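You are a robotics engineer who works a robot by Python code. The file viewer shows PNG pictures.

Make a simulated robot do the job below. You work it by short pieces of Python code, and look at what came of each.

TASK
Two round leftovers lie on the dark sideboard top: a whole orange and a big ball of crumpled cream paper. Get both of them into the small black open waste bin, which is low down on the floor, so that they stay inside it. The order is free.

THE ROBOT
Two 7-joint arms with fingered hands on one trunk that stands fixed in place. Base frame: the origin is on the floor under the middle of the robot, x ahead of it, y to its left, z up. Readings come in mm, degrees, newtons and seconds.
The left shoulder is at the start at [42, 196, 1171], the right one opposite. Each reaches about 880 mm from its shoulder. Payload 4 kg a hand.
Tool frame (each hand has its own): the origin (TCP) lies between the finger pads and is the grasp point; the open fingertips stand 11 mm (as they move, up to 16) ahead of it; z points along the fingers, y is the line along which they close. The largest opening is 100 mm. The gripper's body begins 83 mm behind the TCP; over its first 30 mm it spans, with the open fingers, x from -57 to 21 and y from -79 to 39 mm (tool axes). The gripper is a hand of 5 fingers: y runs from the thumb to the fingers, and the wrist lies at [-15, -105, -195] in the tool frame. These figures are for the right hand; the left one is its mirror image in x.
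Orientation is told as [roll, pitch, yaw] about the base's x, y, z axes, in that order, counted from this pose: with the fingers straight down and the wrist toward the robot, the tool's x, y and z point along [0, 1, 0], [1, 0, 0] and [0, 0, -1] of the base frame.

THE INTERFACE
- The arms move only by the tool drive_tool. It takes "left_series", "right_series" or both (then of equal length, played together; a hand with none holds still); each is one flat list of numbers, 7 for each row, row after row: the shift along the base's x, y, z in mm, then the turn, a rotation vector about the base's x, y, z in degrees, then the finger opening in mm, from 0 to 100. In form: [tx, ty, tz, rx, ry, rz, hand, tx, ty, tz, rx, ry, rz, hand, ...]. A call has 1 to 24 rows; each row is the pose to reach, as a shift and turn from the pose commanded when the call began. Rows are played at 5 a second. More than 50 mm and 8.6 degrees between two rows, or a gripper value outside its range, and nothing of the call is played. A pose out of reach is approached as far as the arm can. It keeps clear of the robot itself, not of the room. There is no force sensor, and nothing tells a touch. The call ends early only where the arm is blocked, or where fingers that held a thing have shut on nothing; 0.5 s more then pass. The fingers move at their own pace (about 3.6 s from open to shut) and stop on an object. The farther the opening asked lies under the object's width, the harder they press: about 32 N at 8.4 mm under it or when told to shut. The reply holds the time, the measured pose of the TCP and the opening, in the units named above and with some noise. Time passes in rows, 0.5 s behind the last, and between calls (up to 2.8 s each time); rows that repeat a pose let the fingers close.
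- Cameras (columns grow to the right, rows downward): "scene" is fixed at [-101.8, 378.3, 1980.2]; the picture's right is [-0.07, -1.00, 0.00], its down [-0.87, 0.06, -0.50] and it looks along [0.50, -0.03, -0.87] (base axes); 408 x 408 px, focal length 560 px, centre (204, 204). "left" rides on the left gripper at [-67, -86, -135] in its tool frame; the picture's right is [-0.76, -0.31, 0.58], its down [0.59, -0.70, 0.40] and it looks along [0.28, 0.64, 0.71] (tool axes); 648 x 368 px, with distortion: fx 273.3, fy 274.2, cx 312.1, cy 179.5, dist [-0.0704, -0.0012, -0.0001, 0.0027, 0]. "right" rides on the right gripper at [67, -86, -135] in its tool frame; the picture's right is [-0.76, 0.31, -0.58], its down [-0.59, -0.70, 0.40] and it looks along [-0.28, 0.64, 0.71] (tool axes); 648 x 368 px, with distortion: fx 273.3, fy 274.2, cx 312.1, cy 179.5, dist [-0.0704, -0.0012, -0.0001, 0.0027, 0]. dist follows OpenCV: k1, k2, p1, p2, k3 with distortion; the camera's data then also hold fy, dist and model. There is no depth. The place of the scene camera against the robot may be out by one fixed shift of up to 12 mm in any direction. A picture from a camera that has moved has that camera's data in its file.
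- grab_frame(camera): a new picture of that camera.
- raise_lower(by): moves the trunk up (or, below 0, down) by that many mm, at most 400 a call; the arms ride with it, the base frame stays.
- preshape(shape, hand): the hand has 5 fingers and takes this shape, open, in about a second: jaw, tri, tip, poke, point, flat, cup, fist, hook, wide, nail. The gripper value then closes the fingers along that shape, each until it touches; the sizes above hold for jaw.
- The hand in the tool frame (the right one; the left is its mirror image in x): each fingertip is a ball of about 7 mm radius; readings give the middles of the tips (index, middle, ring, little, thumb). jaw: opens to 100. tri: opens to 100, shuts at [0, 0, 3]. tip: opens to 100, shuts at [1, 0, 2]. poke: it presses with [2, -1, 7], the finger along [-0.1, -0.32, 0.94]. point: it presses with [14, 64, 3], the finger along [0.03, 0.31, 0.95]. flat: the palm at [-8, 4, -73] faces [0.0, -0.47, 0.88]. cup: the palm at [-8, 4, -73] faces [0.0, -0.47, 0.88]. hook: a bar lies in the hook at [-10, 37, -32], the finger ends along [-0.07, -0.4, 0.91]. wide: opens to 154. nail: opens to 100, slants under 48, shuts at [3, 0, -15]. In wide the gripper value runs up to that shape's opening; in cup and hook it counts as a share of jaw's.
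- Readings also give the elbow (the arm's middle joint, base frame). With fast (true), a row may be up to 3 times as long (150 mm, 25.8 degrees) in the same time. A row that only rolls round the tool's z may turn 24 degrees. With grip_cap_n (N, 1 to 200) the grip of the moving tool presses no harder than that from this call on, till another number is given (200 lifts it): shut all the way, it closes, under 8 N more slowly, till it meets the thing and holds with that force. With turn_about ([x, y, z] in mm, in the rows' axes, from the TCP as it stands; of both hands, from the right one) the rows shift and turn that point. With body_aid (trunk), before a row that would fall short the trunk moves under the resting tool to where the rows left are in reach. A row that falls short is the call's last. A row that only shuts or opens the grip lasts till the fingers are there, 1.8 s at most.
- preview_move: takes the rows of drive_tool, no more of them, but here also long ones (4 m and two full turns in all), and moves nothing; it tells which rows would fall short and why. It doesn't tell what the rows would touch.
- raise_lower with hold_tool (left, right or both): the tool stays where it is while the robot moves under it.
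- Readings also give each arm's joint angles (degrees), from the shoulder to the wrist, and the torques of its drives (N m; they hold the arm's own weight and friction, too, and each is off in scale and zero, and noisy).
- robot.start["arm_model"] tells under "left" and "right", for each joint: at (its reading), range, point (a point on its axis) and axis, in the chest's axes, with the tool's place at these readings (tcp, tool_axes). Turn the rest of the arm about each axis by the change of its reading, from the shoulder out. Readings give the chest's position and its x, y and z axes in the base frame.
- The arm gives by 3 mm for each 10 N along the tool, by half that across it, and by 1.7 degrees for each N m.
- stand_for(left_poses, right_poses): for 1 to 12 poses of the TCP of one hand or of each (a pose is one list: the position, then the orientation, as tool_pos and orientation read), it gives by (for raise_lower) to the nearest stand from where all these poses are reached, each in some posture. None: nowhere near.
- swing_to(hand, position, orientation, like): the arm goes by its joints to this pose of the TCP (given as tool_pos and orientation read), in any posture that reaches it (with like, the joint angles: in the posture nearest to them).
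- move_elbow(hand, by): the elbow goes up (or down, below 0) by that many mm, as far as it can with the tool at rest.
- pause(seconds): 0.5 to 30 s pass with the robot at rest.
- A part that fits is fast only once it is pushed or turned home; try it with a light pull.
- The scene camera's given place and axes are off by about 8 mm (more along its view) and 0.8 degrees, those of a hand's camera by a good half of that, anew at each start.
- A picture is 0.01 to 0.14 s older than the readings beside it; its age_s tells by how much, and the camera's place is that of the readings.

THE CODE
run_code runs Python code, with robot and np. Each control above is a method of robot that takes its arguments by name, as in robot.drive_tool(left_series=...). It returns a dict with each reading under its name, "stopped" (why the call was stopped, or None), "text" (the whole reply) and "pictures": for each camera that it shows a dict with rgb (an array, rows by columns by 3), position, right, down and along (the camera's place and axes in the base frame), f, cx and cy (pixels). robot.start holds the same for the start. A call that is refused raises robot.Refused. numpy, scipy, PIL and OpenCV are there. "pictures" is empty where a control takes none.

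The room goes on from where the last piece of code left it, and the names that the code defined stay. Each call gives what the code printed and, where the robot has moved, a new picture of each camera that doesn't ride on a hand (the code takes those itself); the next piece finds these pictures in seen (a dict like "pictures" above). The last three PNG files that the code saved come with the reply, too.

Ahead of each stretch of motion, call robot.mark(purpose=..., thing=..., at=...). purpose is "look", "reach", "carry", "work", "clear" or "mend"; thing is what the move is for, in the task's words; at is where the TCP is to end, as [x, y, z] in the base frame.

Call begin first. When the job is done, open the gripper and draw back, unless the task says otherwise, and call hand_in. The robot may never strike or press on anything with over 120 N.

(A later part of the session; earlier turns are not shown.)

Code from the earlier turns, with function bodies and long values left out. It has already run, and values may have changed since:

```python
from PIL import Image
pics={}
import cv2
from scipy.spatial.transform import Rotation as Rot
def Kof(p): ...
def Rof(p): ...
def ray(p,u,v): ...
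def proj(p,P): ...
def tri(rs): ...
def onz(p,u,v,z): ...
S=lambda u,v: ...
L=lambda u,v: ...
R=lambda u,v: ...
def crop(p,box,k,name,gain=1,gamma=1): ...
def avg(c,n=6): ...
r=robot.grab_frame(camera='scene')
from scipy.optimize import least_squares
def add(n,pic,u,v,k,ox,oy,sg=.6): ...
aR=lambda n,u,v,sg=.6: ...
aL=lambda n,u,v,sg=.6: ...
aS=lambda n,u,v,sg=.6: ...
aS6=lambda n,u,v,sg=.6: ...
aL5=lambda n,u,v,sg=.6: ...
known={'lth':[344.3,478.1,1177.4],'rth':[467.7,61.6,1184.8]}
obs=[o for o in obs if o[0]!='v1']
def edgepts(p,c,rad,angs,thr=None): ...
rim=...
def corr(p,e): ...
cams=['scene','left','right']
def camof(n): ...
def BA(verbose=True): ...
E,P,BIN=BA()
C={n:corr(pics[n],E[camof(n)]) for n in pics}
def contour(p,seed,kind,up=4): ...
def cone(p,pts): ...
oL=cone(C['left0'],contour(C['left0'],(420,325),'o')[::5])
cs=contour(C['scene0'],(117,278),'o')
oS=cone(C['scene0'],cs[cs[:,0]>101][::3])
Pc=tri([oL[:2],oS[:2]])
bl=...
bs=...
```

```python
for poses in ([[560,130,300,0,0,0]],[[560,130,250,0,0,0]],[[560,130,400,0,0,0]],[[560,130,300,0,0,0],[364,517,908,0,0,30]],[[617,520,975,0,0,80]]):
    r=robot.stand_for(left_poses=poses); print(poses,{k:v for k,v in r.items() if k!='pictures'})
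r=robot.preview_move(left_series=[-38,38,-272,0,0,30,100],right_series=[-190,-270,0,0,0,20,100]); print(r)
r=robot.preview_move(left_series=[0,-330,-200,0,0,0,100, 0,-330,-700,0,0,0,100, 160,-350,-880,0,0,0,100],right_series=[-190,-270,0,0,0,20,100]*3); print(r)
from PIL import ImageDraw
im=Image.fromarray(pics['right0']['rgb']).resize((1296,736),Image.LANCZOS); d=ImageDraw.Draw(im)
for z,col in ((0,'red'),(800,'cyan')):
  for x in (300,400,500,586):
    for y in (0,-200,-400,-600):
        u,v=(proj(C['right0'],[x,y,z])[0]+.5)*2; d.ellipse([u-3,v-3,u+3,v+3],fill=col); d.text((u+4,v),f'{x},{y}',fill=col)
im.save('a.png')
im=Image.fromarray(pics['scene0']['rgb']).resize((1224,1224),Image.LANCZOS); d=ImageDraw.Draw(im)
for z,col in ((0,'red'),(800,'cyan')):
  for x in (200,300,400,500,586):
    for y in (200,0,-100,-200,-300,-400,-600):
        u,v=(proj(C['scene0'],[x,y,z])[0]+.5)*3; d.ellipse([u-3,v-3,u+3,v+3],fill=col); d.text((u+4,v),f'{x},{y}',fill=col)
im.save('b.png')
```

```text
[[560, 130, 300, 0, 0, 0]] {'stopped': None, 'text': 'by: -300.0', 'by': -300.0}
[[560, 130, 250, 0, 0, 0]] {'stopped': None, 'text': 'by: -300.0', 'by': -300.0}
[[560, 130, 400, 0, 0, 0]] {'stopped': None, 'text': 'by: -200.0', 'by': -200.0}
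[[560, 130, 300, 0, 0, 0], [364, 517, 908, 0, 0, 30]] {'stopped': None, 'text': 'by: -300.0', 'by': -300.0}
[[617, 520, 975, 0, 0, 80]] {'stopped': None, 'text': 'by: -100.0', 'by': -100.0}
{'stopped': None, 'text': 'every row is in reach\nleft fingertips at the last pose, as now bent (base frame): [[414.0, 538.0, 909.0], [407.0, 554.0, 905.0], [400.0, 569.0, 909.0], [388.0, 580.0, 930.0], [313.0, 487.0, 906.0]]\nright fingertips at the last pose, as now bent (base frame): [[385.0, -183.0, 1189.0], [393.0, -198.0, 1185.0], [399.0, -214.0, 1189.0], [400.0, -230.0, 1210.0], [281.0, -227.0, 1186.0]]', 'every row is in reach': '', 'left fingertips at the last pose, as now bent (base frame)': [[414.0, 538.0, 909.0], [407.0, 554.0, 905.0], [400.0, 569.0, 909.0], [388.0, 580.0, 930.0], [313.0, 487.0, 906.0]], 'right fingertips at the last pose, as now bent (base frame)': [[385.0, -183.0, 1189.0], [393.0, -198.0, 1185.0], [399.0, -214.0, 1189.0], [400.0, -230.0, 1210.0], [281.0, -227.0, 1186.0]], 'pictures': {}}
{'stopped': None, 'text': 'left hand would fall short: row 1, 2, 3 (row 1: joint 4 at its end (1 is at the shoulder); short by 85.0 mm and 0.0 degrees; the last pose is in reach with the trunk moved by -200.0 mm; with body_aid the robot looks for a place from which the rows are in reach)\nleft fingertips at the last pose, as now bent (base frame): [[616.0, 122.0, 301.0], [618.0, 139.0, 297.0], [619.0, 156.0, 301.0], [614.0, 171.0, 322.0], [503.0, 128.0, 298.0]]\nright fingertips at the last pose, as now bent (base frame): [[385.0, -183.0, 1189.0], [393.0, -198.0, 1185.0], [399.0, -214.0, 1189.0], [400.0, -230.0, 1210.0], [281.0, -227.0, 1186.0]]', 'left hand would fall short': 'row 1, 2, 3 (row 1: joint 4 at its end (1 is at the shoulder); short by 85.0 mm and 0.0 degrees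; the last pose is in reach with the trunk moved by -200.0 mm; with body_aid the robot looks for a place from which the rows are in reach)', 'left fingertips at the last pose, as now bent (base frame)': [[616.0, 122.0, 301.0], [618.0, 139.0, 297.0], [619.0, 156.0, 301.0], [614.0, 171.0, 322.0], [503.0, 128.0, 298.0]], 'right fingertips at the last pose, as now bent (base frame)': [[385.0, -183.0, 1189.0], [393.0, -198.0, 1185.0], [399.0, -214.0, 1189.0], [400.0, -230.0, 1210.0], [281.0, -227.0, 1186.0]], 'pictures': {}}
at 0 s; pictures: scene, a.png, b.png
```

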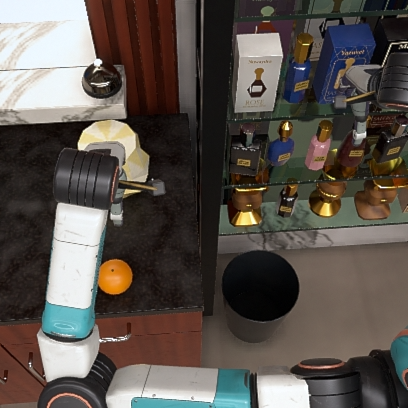

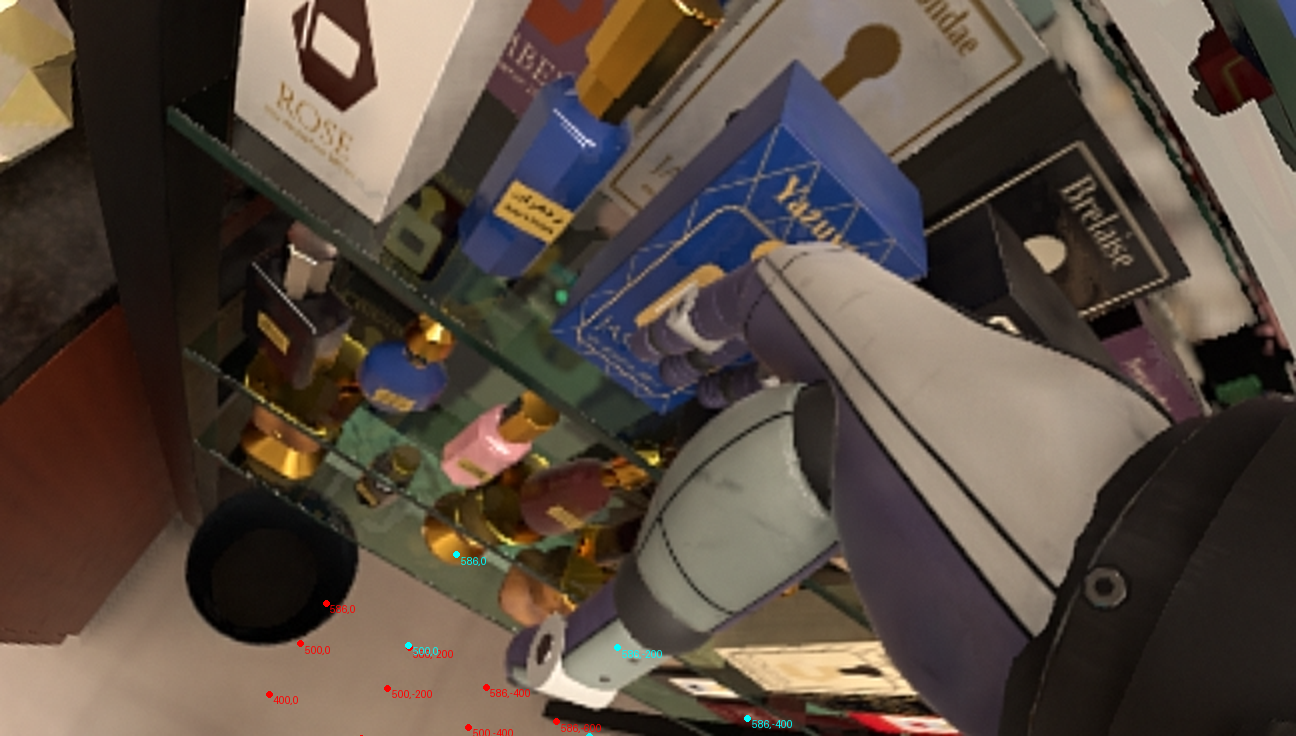

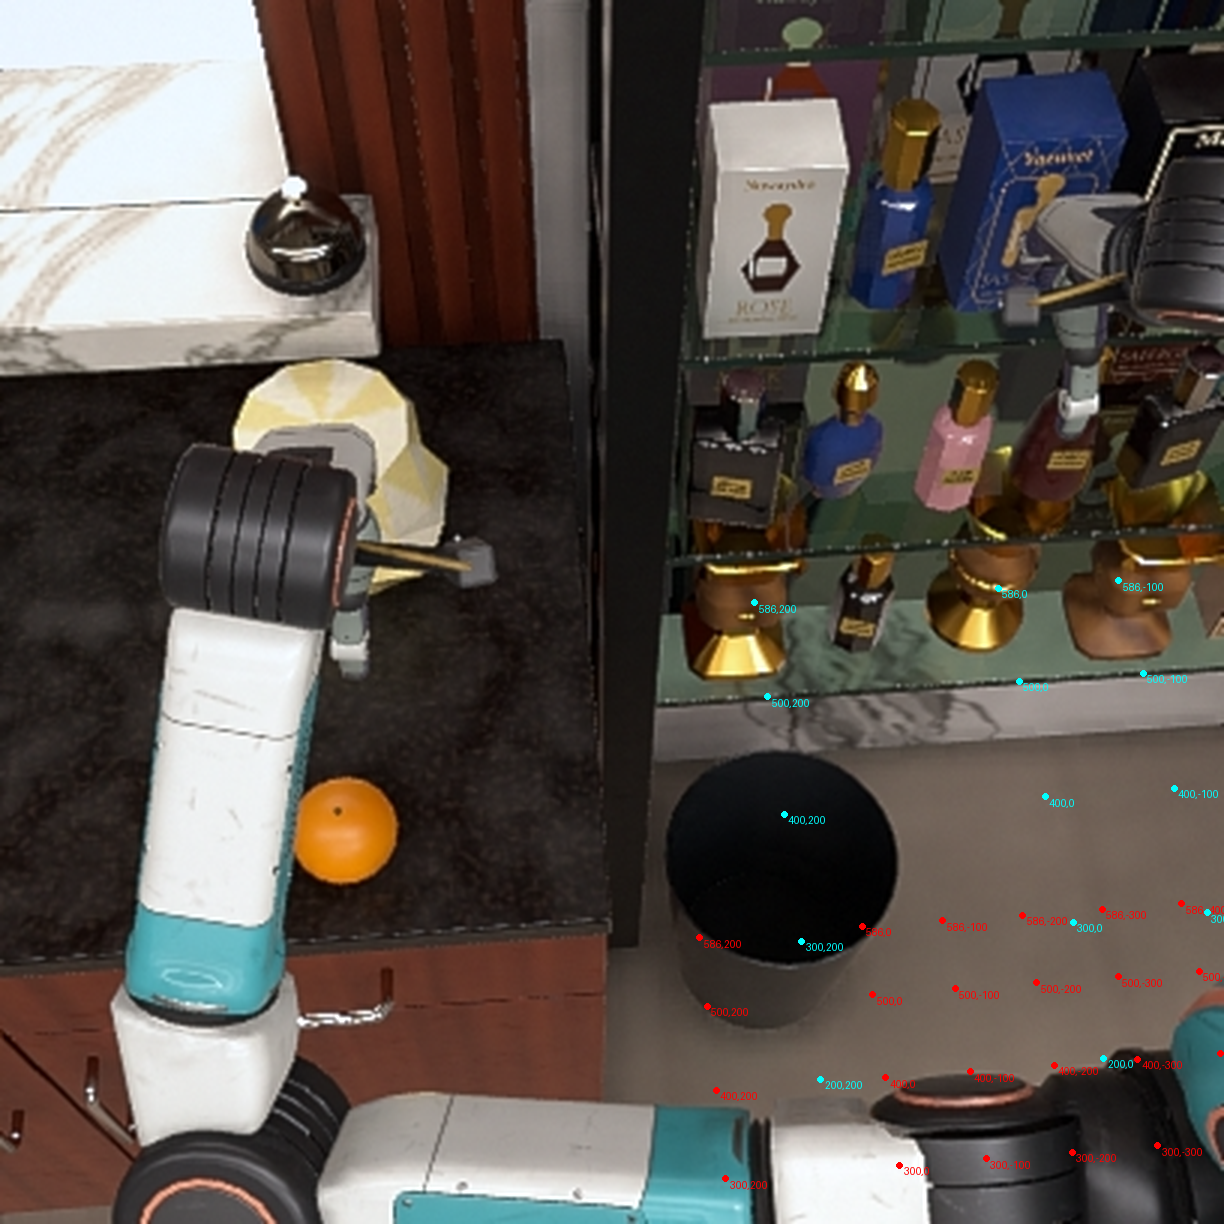

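```python
AM=robot.start['arm_model']
R00=np.array([[0,1,0],[1,0,0],[0,0,-1.]]).T
def Rtool(rpy): return Rot.from_euler('xyz',rpy,degrees=True).as_matrix()@R00
def rpyof(Rm): return Rot.from_matrix(Rm@R00.T).as_euler('xyz',degrees=True)
def chest(st): return np.array(st['chest position']),np.array(st['chest axes']).T
def fk(h,q,ch):
    m=AM[h]; Rm=ch[1].copy(); t=ch[0].copy(); pts=[];ax=[]
    for i in range(7):
        p=np.array(m['point'][i]);a=np.array(m['axis'][i]);a=a/np.linalg.norm(a)
        pts.append(Rm@p+t);ax.append(Rm@a)
        Ri=Rot.from_rotvec(a*np.radians(q[i]-m['at'][i])).as_matrix()
        t=t+Rm@(p-Ri@p);Rm=Rm@Ri
    return Rm@np.array(m['tcp'])+t,Rm@np.array(m['tool_axes']).T,np.array(pts),np.array(ax)
def ik(h,q,ch,pos,Rm,it=40):
    q=np.array(q,float);rg=np.array(AM[h]['range'])
    for _ in range(it):
        p,Rc,pts,ax=fk(h,q,ch)
        e=np.r_[(pos-p)/300,Rot.from_matrix(Rm@Rc.T).as_rotvec()]
        if np.linalg.norm(e)<1e-4:break
        J=np.vstack([np.cross(ax,p-pts).T/300,ax.T]);free=np.ones(7,bool)
        for k in range(3):
            Jf=J*free; dq=np.degrees(Jf.T@np.linalg.solve(Jf@Jf.T+1e-3*np.eye(6),e)); dq*=min(1,8/max(np.abs(dq).max(),1e-9))
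            bad=((q+dq>rg[:,1]-2)&(dq>0))|((q+dq<rg[:,0]+2)&(dq<0))
            if not bad.any():break
            free&=~bad
        q=q+dq
    return q,np.linalg.norm(e[:3])*300,pts
st=robot.start
for q4 in (2,20,40,60,107,120,130,144):
    q=list(st['left_joint angles']);q[3]=q4;pts=fk('left',q,chest(st))[2];print(q4,np.linalg.norm(pts[5]-pts[1]).round())
cmd={h:[np.array(st[h+'_tool_pos']),Rtool([0,0,0]),100.] for h in('left','right')}
from scipy.interpolate import PchipInterpolator
def path(h,wps,n=None,v=38,w=6.5,start=None,ease=(True,True)):
    """wps: list of (pos,rpy,grip); smooth path, returns absolute poses"""
    p0,R0,g0=start or cmd[h]
    X=[np.r_[0,0,0,0,0,0,g0]]+[np.r_[np.array(p)-p0,Rot.from_matrix((Rtool(o) if np.ndim(o)==1 else o)@R0.T).as_rotvec(degrees=True),g] for p,o,g in wps]
    X=np.array(X,float); d=np.diff(X,axis=0)
    t=np.r_[0,np.cumsum(np.maximum(np.maximum(np.linalg.norm(d[:,:3],axis=1)/v,np.linalg.norm(d[:,3:6],axis=1)/w),.3))]
    n=n or int(np.ceil(t[-1]+sum(ease)*1.0))
    sp=np.ones(n)
    if n>=4:
        if ease[0]: sp[:2]*=[.35,.75]
        if ease[1]: sp[-2:]*=[.7,.3]
    return PchipInterpolator(t,X)(np.cumsum(sp)/sp.sum()*t[-1])
def absol(h,rows,start=None):
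    p0,R0,g0=start or cmd[h]
    return [[p0+r[:3],Rot.from_rotvec(r[3:6],degrees=True).as_matrix()@R0,r[6]] for r in rows]
def sim(h,rows,q=None,ch=None,start=None,every=2):
    q=st[h+'_joint angles'] if q is None else q; ch=ch or chest(st)
    A=absol(h,rows,start)
    for i,(p,Rm,g) in enumerate(A):
        q,e,pts=ik(h,q,ch,p,Rm)
        if i%every==0 or i==len(A)-1: print(i,p.round(),rpyof(Rm).round(),'q',q.round(),'err',round(e),'elb',pts[3].round(),'wr',pts[5].round())
    return q,A[-1]
def flat(r): return [round(float(x),2) for x in np.ravel(r)]
def prev(**rows): print(robot.preview_move(**{h+'_series':flat(r) for h,r in rows.items()})['text'])
def show(r,hs=('left',)):
    print('t',r['t'],'stopped',r['stopped'],'chest',r['chest position'],r['chest axes'][0],r['trunk travel left (down, up)'])
    for h in hs: print(h,{k[len(h)+1:]:v for k,v in r.items() if k.startswith(h+'_')})
def go(**rows):
    global st
    st=robot.drive_tool(**{h+'_series':flat(r) for h,r in rows.items()})
    for h,r in rows.items(): cmd[h]=absol(h,r)[-1]
    show(st,rows.keys())
    if st['stopped']: print(st['text'])
rl=path('left',[([364,511,1100],[0,0,10],100)],n=9)
rr=path('right',[([420,-130,1230],[0,0,30],100)],n=9)
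sim('left',rl);sim('right',rr);prev(left=rl,right=rr)
```

```text
2 661.0
20 661.0
40 641.0
60 602.0
107 442.0
120 383.0
130 335.0
144 263.0
0 [ 400.  480. 1177.] [0. 0. 0.] q [  27.   79.   24.  107.   83. -103.   13.] err 0 elb [  88.  535. 1134.] wr [ 295.  494. 1372.]
2 [ 391.  488. 1157.] [0. 0. 3.] q [  24.   73.   31.  110.   77. -108.   13.] err 0 elb [  95.  528. 1098.] wr [ 285.  498. 1352.]
4 [ 380.  497. 1134.] [0. 0. 6.] q [  20.   67.   37.  113.   71. -111.   12.] err 0 elb [  96.  519. 1066.] wr [ 274.  502. 1329.]
6 [ 369.  506. 1111.] [0. 0. 9.] q [  14.   63.   43.  115.   68. -112.   12.] err 0 elb [  88.  511. 1041.] wr [ 263.  506. 1306.]
8 [ 364.  511. 1100.] [ 0.  0. 10.] q [  13.   61.   45.  117.   65. -113.   11.] err 0 elb [  84.  506. 1028.] wr [ 258.  507. 1295.]
0 [ 520.   52. 1190.] [0. 0. 1.] q [ 112.   16.  -75.   96. -108.  100. -105.] err 0 elb [ 361. -261. 1281.] wr [ 415.   35. 1385.]
2 [ 494.    5. 1200.] [0. 0. 9.] q [ 111.   25.  -71.  105. -103.   99. -112.] err 0 elb [ 347. -317. 1275.] wr [ 393.  -26. 1395.]
4 [ 465.  -49. 1212.] [ 0.  0. 17.] q [ 110.   36.  -66.  113.  -97.   97. -121.] err 0 elb [ 321. -375. 1265.] wr [ 369.  -94. 1407.]
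6 [ 435. -103. 1224.] [ 0.  0. 26.] q [ 109.   46.  -60.  118.  -89.   96. -133.] err 0 elb [ 286. -426. 1251.] wr [ 347. -162. 1419.]
8 [ 420. -130. 1230.] [ 0.  0. 30.] q [ 108.   51.  -57.  119.  -85.   95. -139.] err 0 elb [ 266. -448. 1244.] wr [ 336. -195. 1425.]
every row is in reach
left fingertips at the last pose, as now bent (base frame): [[418.0, 514.0, 1101.0], [417.0, 531.0, 1097.0], [415.0, 548.0, 1101.0], [408.0, 562.0, 1121.0], [306.0, 500.0, 1097.0]]
right fingertips at the last pose, as now bent (base frame): [[465.0, -97.0, 1231.0], [475.0, -110.0, 1227.0], [483.0, -125.0, 1231.0], [487.0, -140.0, 1252.0], [370.0, -158.0, 1228.0]]
at 0 s; pictures: scene
```

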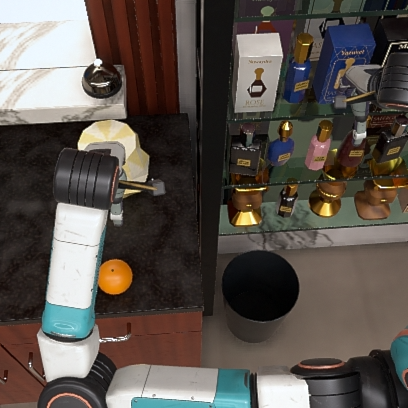

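```python
rl=path('left',[([364,511,1100],[0,0,10],100)],n=7)
rr=path('right',[([420,-115,1200],[0,0,30],100)],n=7)
robot.mark(purpose='reach',thing='orange',at=[364,511,902])
go(left=rl,right=rr)
def snap(c,i,save=True,gamma=1):
    p=robot.grab_frame(camera=c)['pictures'][c]; n=c+str(i); pics[n]=p; C[n]=corr(p,E[c])
    if save: crop(p,(0,0,p['rgb'].shape[1],p['rgb'].shape[0]),2 if c!='scene' else 3,n+'.png',gamma=gamma)
    return C[n]
for c in cams: snap(c,1)
```

```text
t 2.0 stopped None chest [23.5, -0.7, 1170.6] [0.9971, -0.0002, -0.0755] [-369.0, 378.0]
left {'tool_pos': [362.8, 509.7, 1099.4], 'orientation': [-0.1, -0.2, 10.1], 'finger_gap': 99.7, 'shape': 'jaw', 'fingertips': [[-5.4, 54.9, 0.9], [10.7, 56.6, 3.6], [27.2, 58.0, 0.2], [43.7, 53.2, -20.4], [-0.5, -58.0, 3.3]], 'joint angles': [-2.6, 66.8, 52.8, 117.0, 71.9, -104.0, 14.8], 'joint torques': [5.71, 19.25, 7.54, 1.01, -0.24, 0.97, 0.15], 'elbow': [44.4, 520.2, 1057.2]}
right {'tool_pos': [420.6, -114.1, 1200.8], 'orientation': [0.2, 0.1, 30.0], 'finger_gap': 100.0, 'shape': 'jaw', 'fingertips': [[5.7, 55.4, 0.0], [-11.1, 57.4, 4.1], [-28.0, 56.8, 0.1], [-43.8, 53.0, -20.6], [-0.3, -57.7, 3.1]], 'joint angles': [106.2, 50.7, -59.1, 122.4, -87.3, 92.5, -136.0], 'joint torques': [18.75, -1.72, 4.76, -2.5, -0.69, -0.85, 0.16], 'elbow': [271.4, -444.6, 1233.1]}
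at 2 s; pictures: scene, scene1.png, left1.png, right1.png
```

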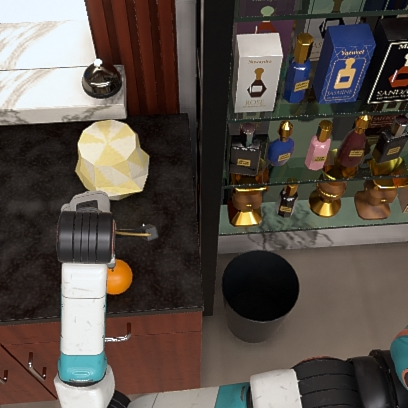

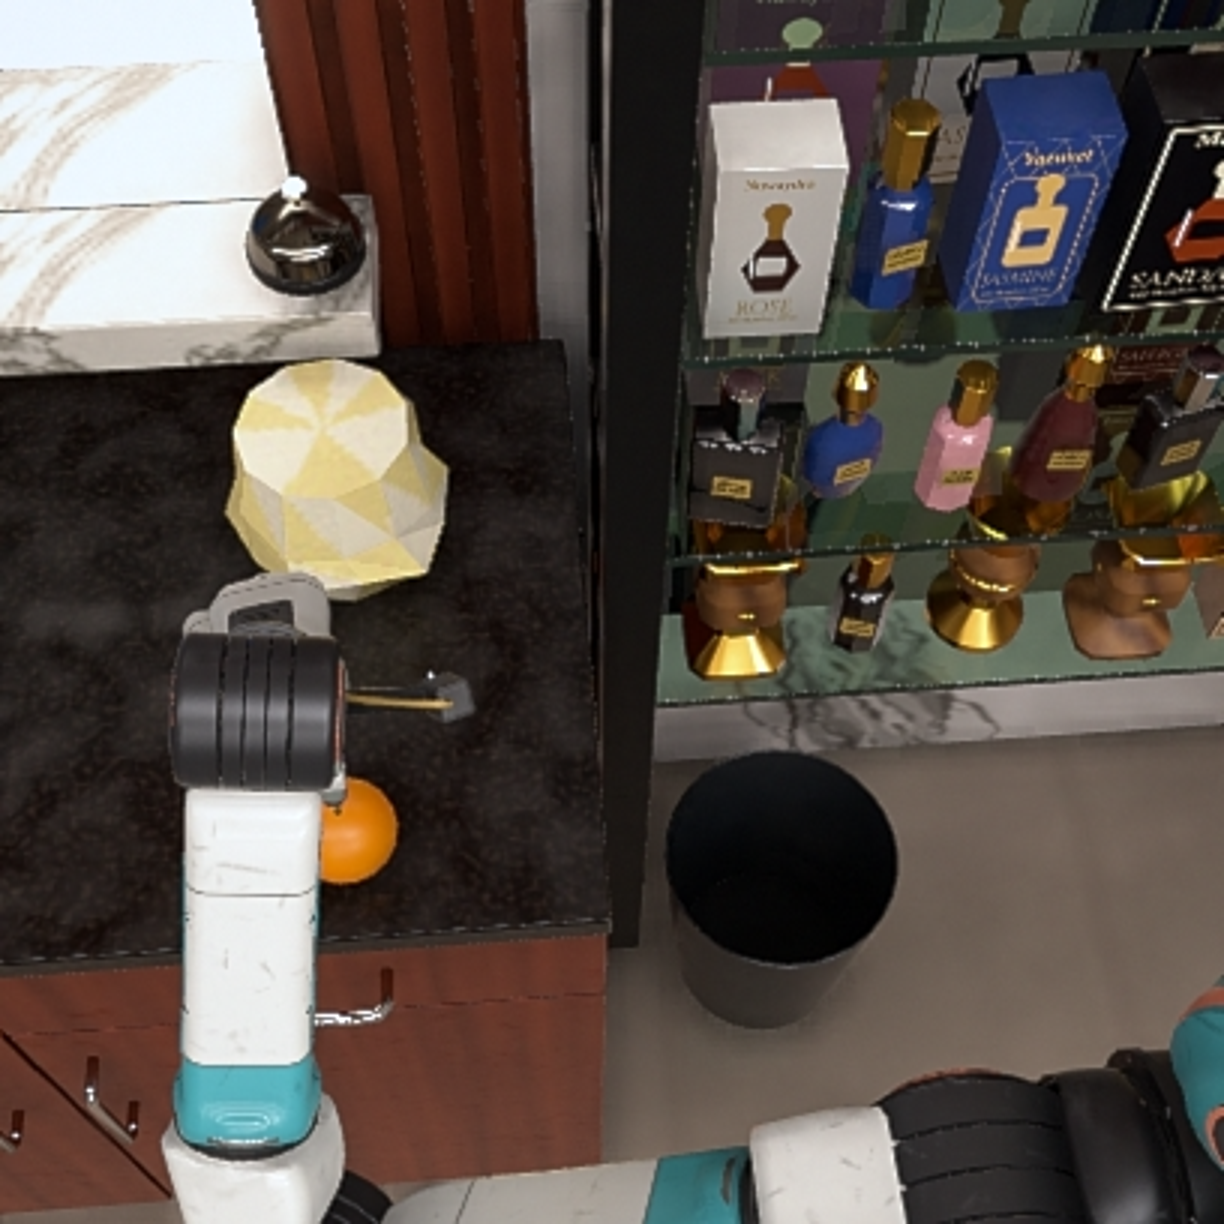

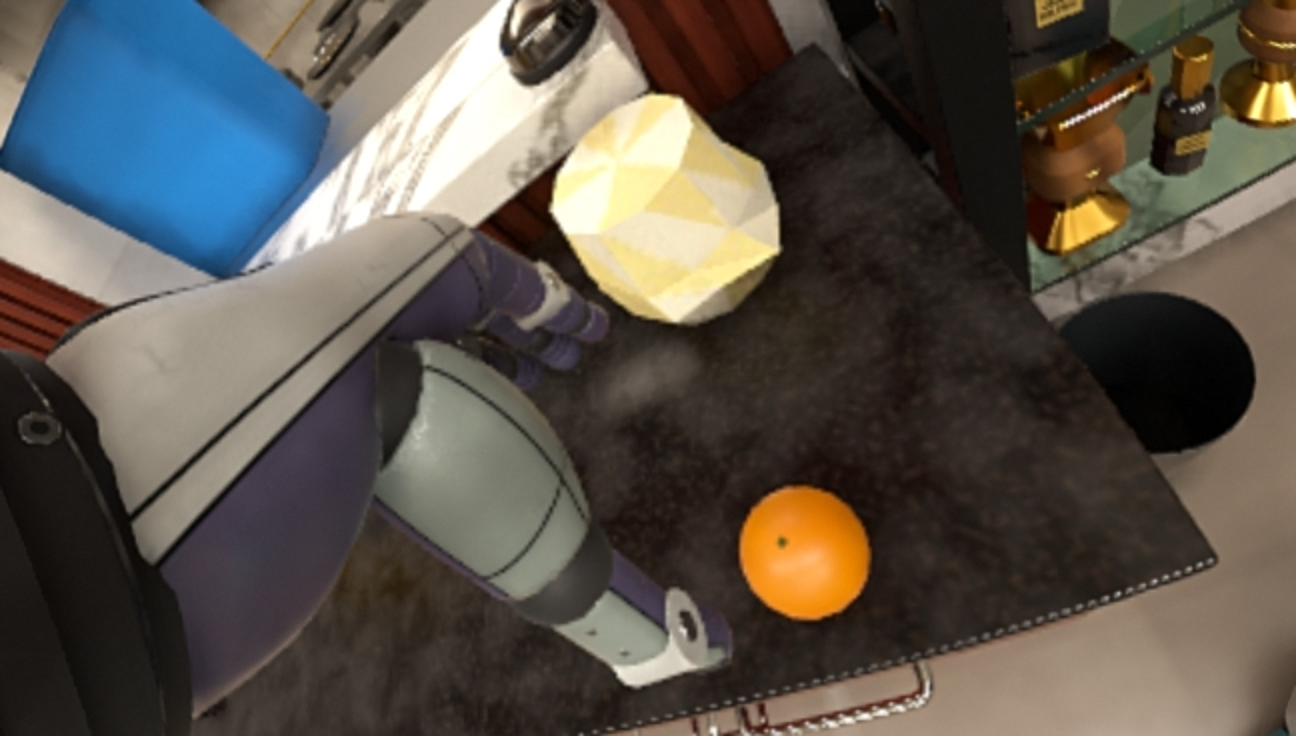

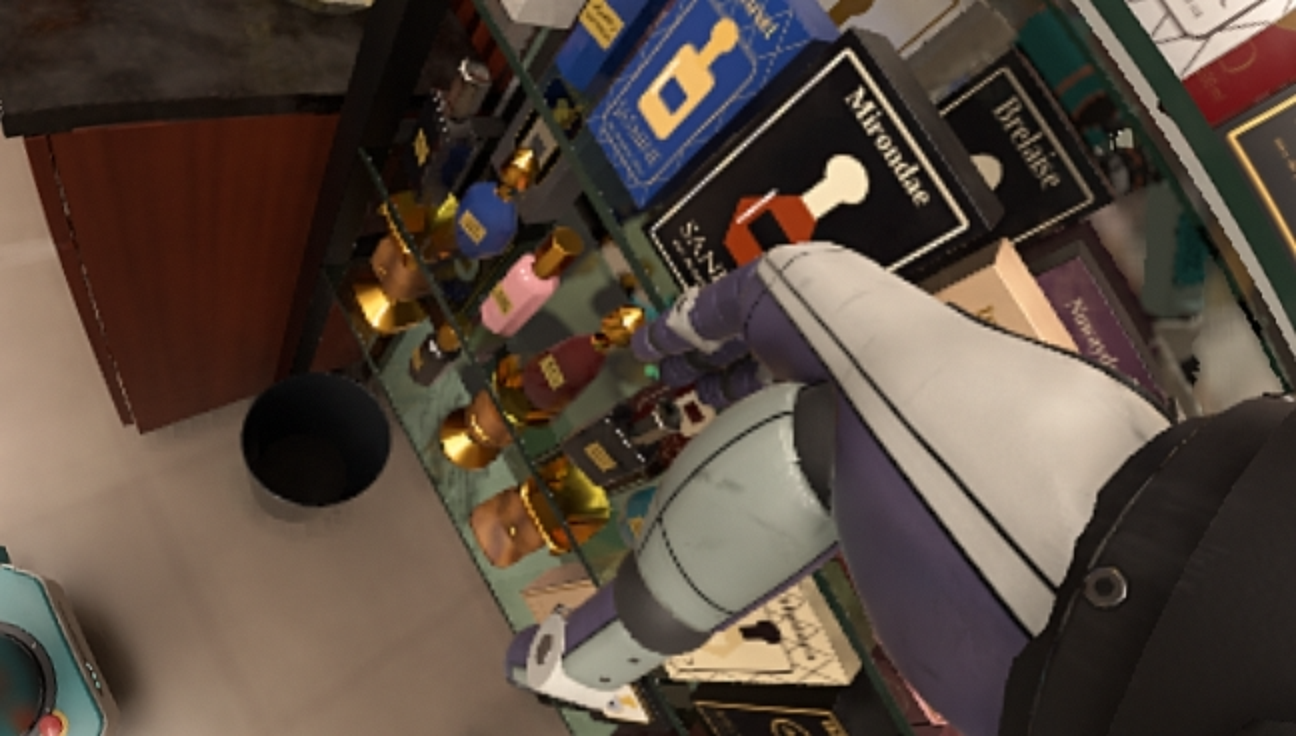

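```python
def trunk(by,**k):
    global st
    old={h:np.array(st[h+'_tool_pos']) for h in cmd}
    st=robot.raise_lower(by=by,**k); show(st,('left','right'))
    for h in cmd: cmd[h][0]=np.array(st[h+'_tool_pos']); cmd[h][1]=Rtool(st[h+'_orientation'])
    if st['stopped']: print(st['text'])
trunk(-110)
for c in cams: snap(c,2)
```

```text
t 4.0 stopped None chest [46.6, -1.2, 1061.2] [0.9877, -0.0002, -0.1566] [-259.0, 488.0]
left {'tool_pos': [362.6, 510.4, 989.7], 'orientation': [0.1, 0.4, 10.0], 'finger_gap': 99.7, 'shape': 'jaw', 'fingertips': [[-5.4, 54.9, 0.9], [10.7, 56.6, 3.6], [27.2, 58.0, 0.2], [43.7, 53.2, -20.4], [-0.5, -58.0, 3.3]], 'joint angles': [10.2, 61.5, 53.0, 119.4, 69.2, -113.5, 11.8], 'joint torques': [4.98, 18.16, 5.91, 1.24, -0.31, 1.09, 0.12], 'elbow': [90.3, 508.2, 920.1]}
right {'tool_pos': [420.2, -114.7, 1091.9], 'orientation': [0.1, 0.0, 30.0], 'finger_gap': 100.0, 'shape': 'jaw', 'fingertips': [[5.7, 55.4, 0.0], [-11.1, 57.4, 4.1], [-28.0, 56.8, 0.1], [-43.8, 53.0, -20.6], [-0.3, -57.7, 3.1]], 'joint angles': [100.9, 46.1, -43.8, 126.2, -89.1, 103.4, -132.3], 'joint torques': [17.43, 0.49, 2.9, -2.09, -0.76, -1.12, 0.07], 'elbow': [319.2, -429.9, 1090.4]}
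at 4 s; pictures: scene, scene2.png, left2.png, right2.png
```

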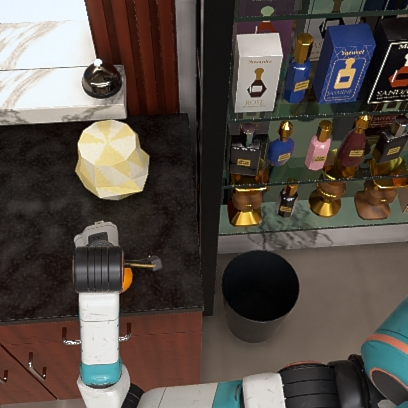

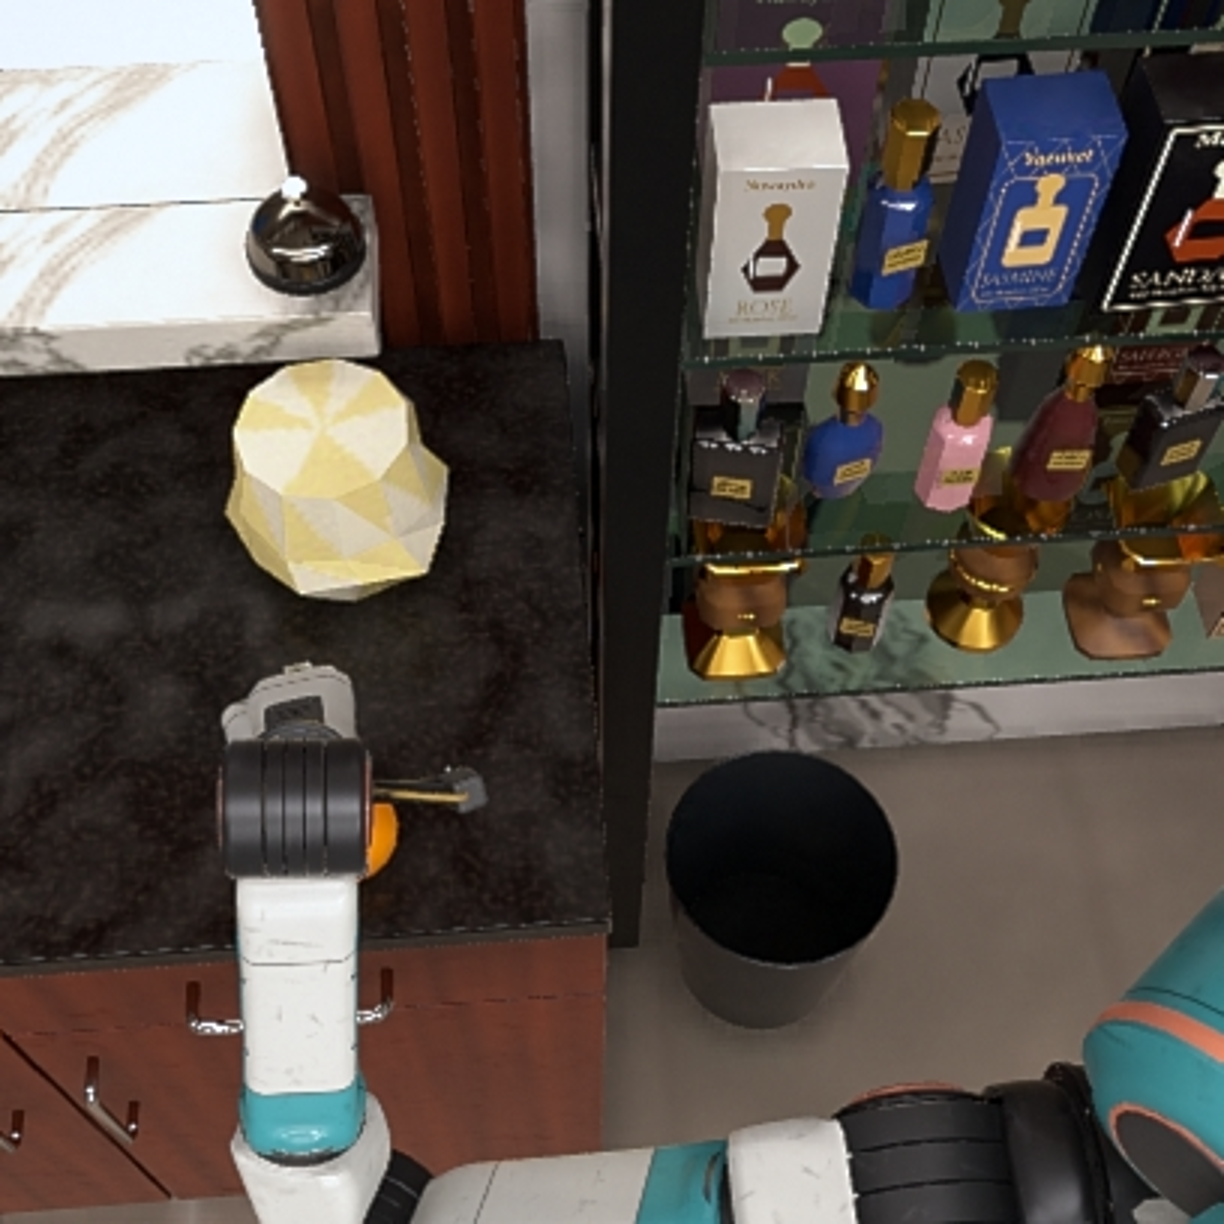

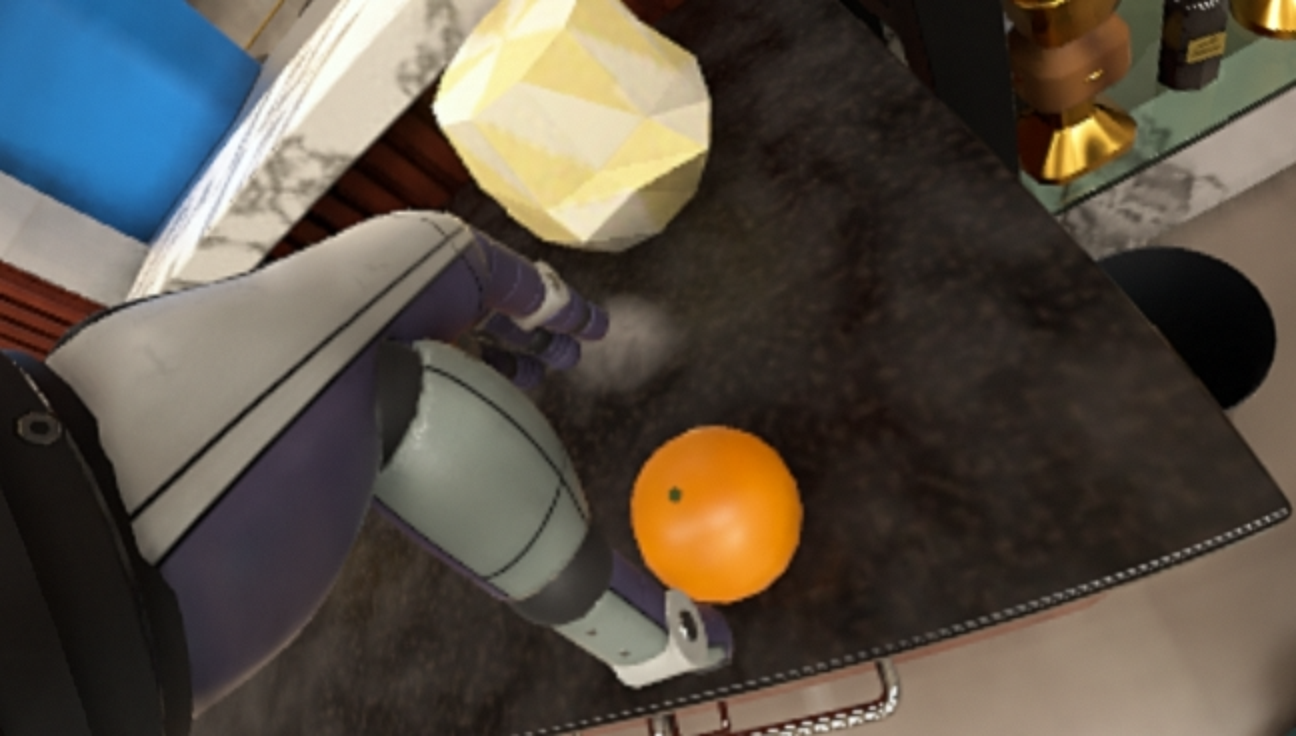

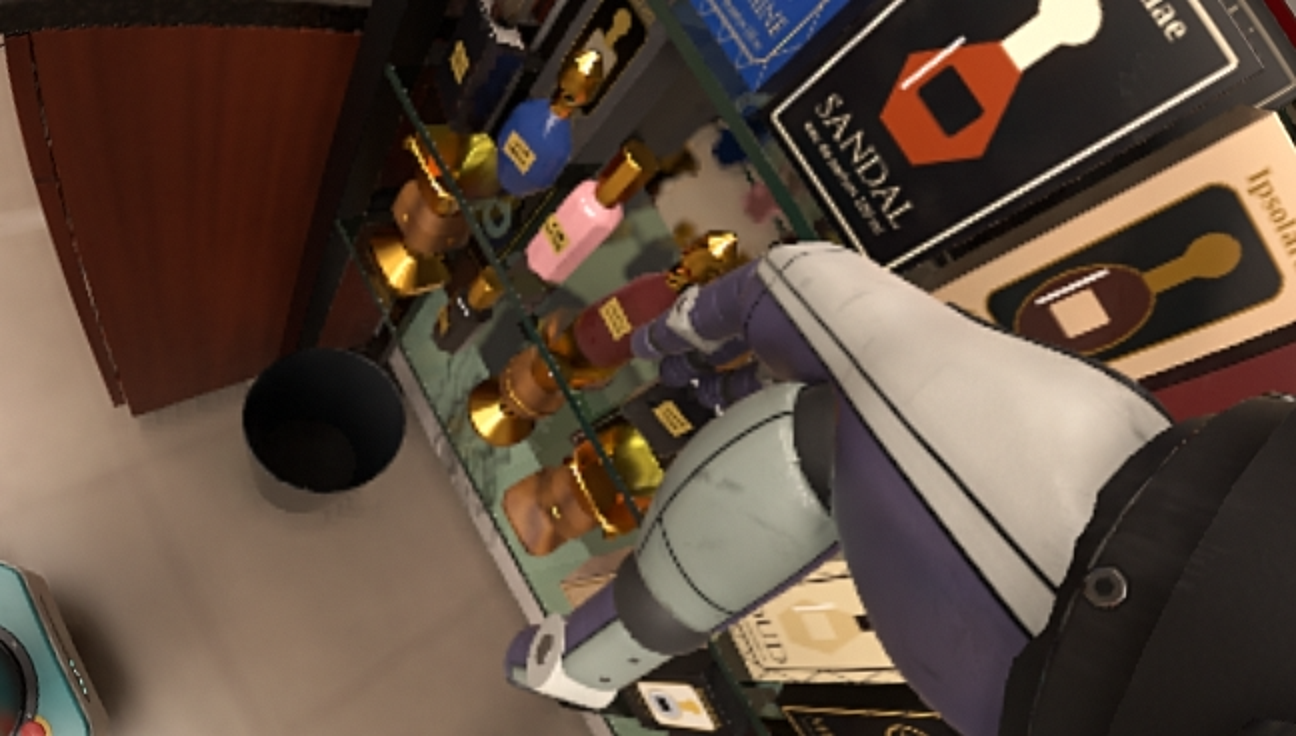

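```python
a2=lambda n,pc,u,v,sg=.8:add(n,pc,u,v,2,0,0,sg)
a2('stem','left1',782,542.5);a2('stem','left2',675.5,495)
a2('near','left1',1217,560);a2('near','left2',1292,511);a2('far','left1',814,43);a2('marb','left1',649,87)
a2('sm','left1',1192,143);a2('sm','left2',1206,47)
a2('blk','right1',422,147);a2('blk','right2',460,62);a2('blu','right1',472,227);a2('blu','right2',519,153)
a2('pink','right1',501,299);a2('pink','right2',555,237);a2('red','right1',552,372);a2('red','right2',615,318)
a2('sh2','right1',361,149,1);a2('sh2','right2',390,67,1);a2('sh1','right1',324,266,1);a2('sh1','right2',339,220,1)
a2('near','right1',3,113,1.5)
rim['right1']=edgepts(pics['right1'],(157.7,219.3),(37.3,33),range(0,360,20))
rim['right2']=edgepts(pics['right2'],(161.7,209.7),(40.5,36),list(range(-20,215,15)))
rim['right1']=rim['right1'][:11]
E,P,BIN=BA()
C={n:corr(pics[n],E[camof(n)]) for n in pics}
cs=[cone(C[n],contour(C[n],sd,'o')[::5]) for n,sd in (('left0',(420,325)),('left1',(405,280)),('left2',(360,260)))]
Pc=tri([c[:2] for c in cs]);print(Pc,[np.linalg.norm(Pc[0]-o)*np.sin(an.mean())*2 for o,a,an in cs])
crop(pics['left1'],(265,35,400,170),8,'a.png',gamma=2)
crop(pics['left2'],(210,0,365,135),8,'b.png',gamma=2)
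crop(avg('scene'),(70,115,160,205),12,'c.png',gamma=2)
```

```text
cost 25.767702874407767
scene [-2.99  2.15 10.55  0.51  0.78  0.1 ]
left [ 2.48  4.69  0.   -0.17  0.04  0.17]
right [ 3.05 -2.37 -4.1   0.08 -0.57 -0.47]
bin [569.1 132.6 296.1 123.2] [2.6 2.2 6.3 0.8]
blk [610.7 226.7 930.4] [2.1 1.8 3.4] []
blu [621.8 132.7 925.6] [1.9 1.8 3.2] []
far [803.  343.4 878.4] [4.1 2.4 3.9] []
marb [ 691.7  481.4 1008.6] [5.9 2.5 5. ] []
near [297.3 342.1 878.5] [2.1 1.9 3.8] [('left1', [1.9, 0.8])]
pink [613.1  52.7 922.6] [2.  1.7 4. ] []
pole [648.1 529.  992.4] [14.   5.5 14.7] []
post [580.2 277.9   0. ] [5.  2.8 2. ] [('right0', [1.1, 1.9])]
red [618.1 -31.5 930.4] [1.7 1.5 3.4] []
roseL [ 601.8  259.8 1115.9] [3. 2. 4.] []
roseR [ 601.9  184.8 1116.2] [3.  1.8 4.1] []
sh1 [584.6 276.7 635.1] [2.7 2.4 5.8] []
sh2 [584.5 276.1 873.4] [2.6 2.4 4.2] []
sh3 [ 584.3  277.1 1115.3] [2.7 2.2 3.7] []
sm [623.4  94.8 681. ] [2.6 2.1 4.1] []
stem [362.6 518.3 942.1] [2.5 2.3 3.8] []
tall [ 616.9  133.  1168.1] [5.2 1.9 5.5] []
(array([362.7, 519.3, 908.3]), [0.4, 0.7, 0.5]) [np.float64(72.14554306675132), np.float64(72.19917242021103), np.float64(71.644581724736)]
at 4 s; pictures: a.png, b.png, c.png
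```

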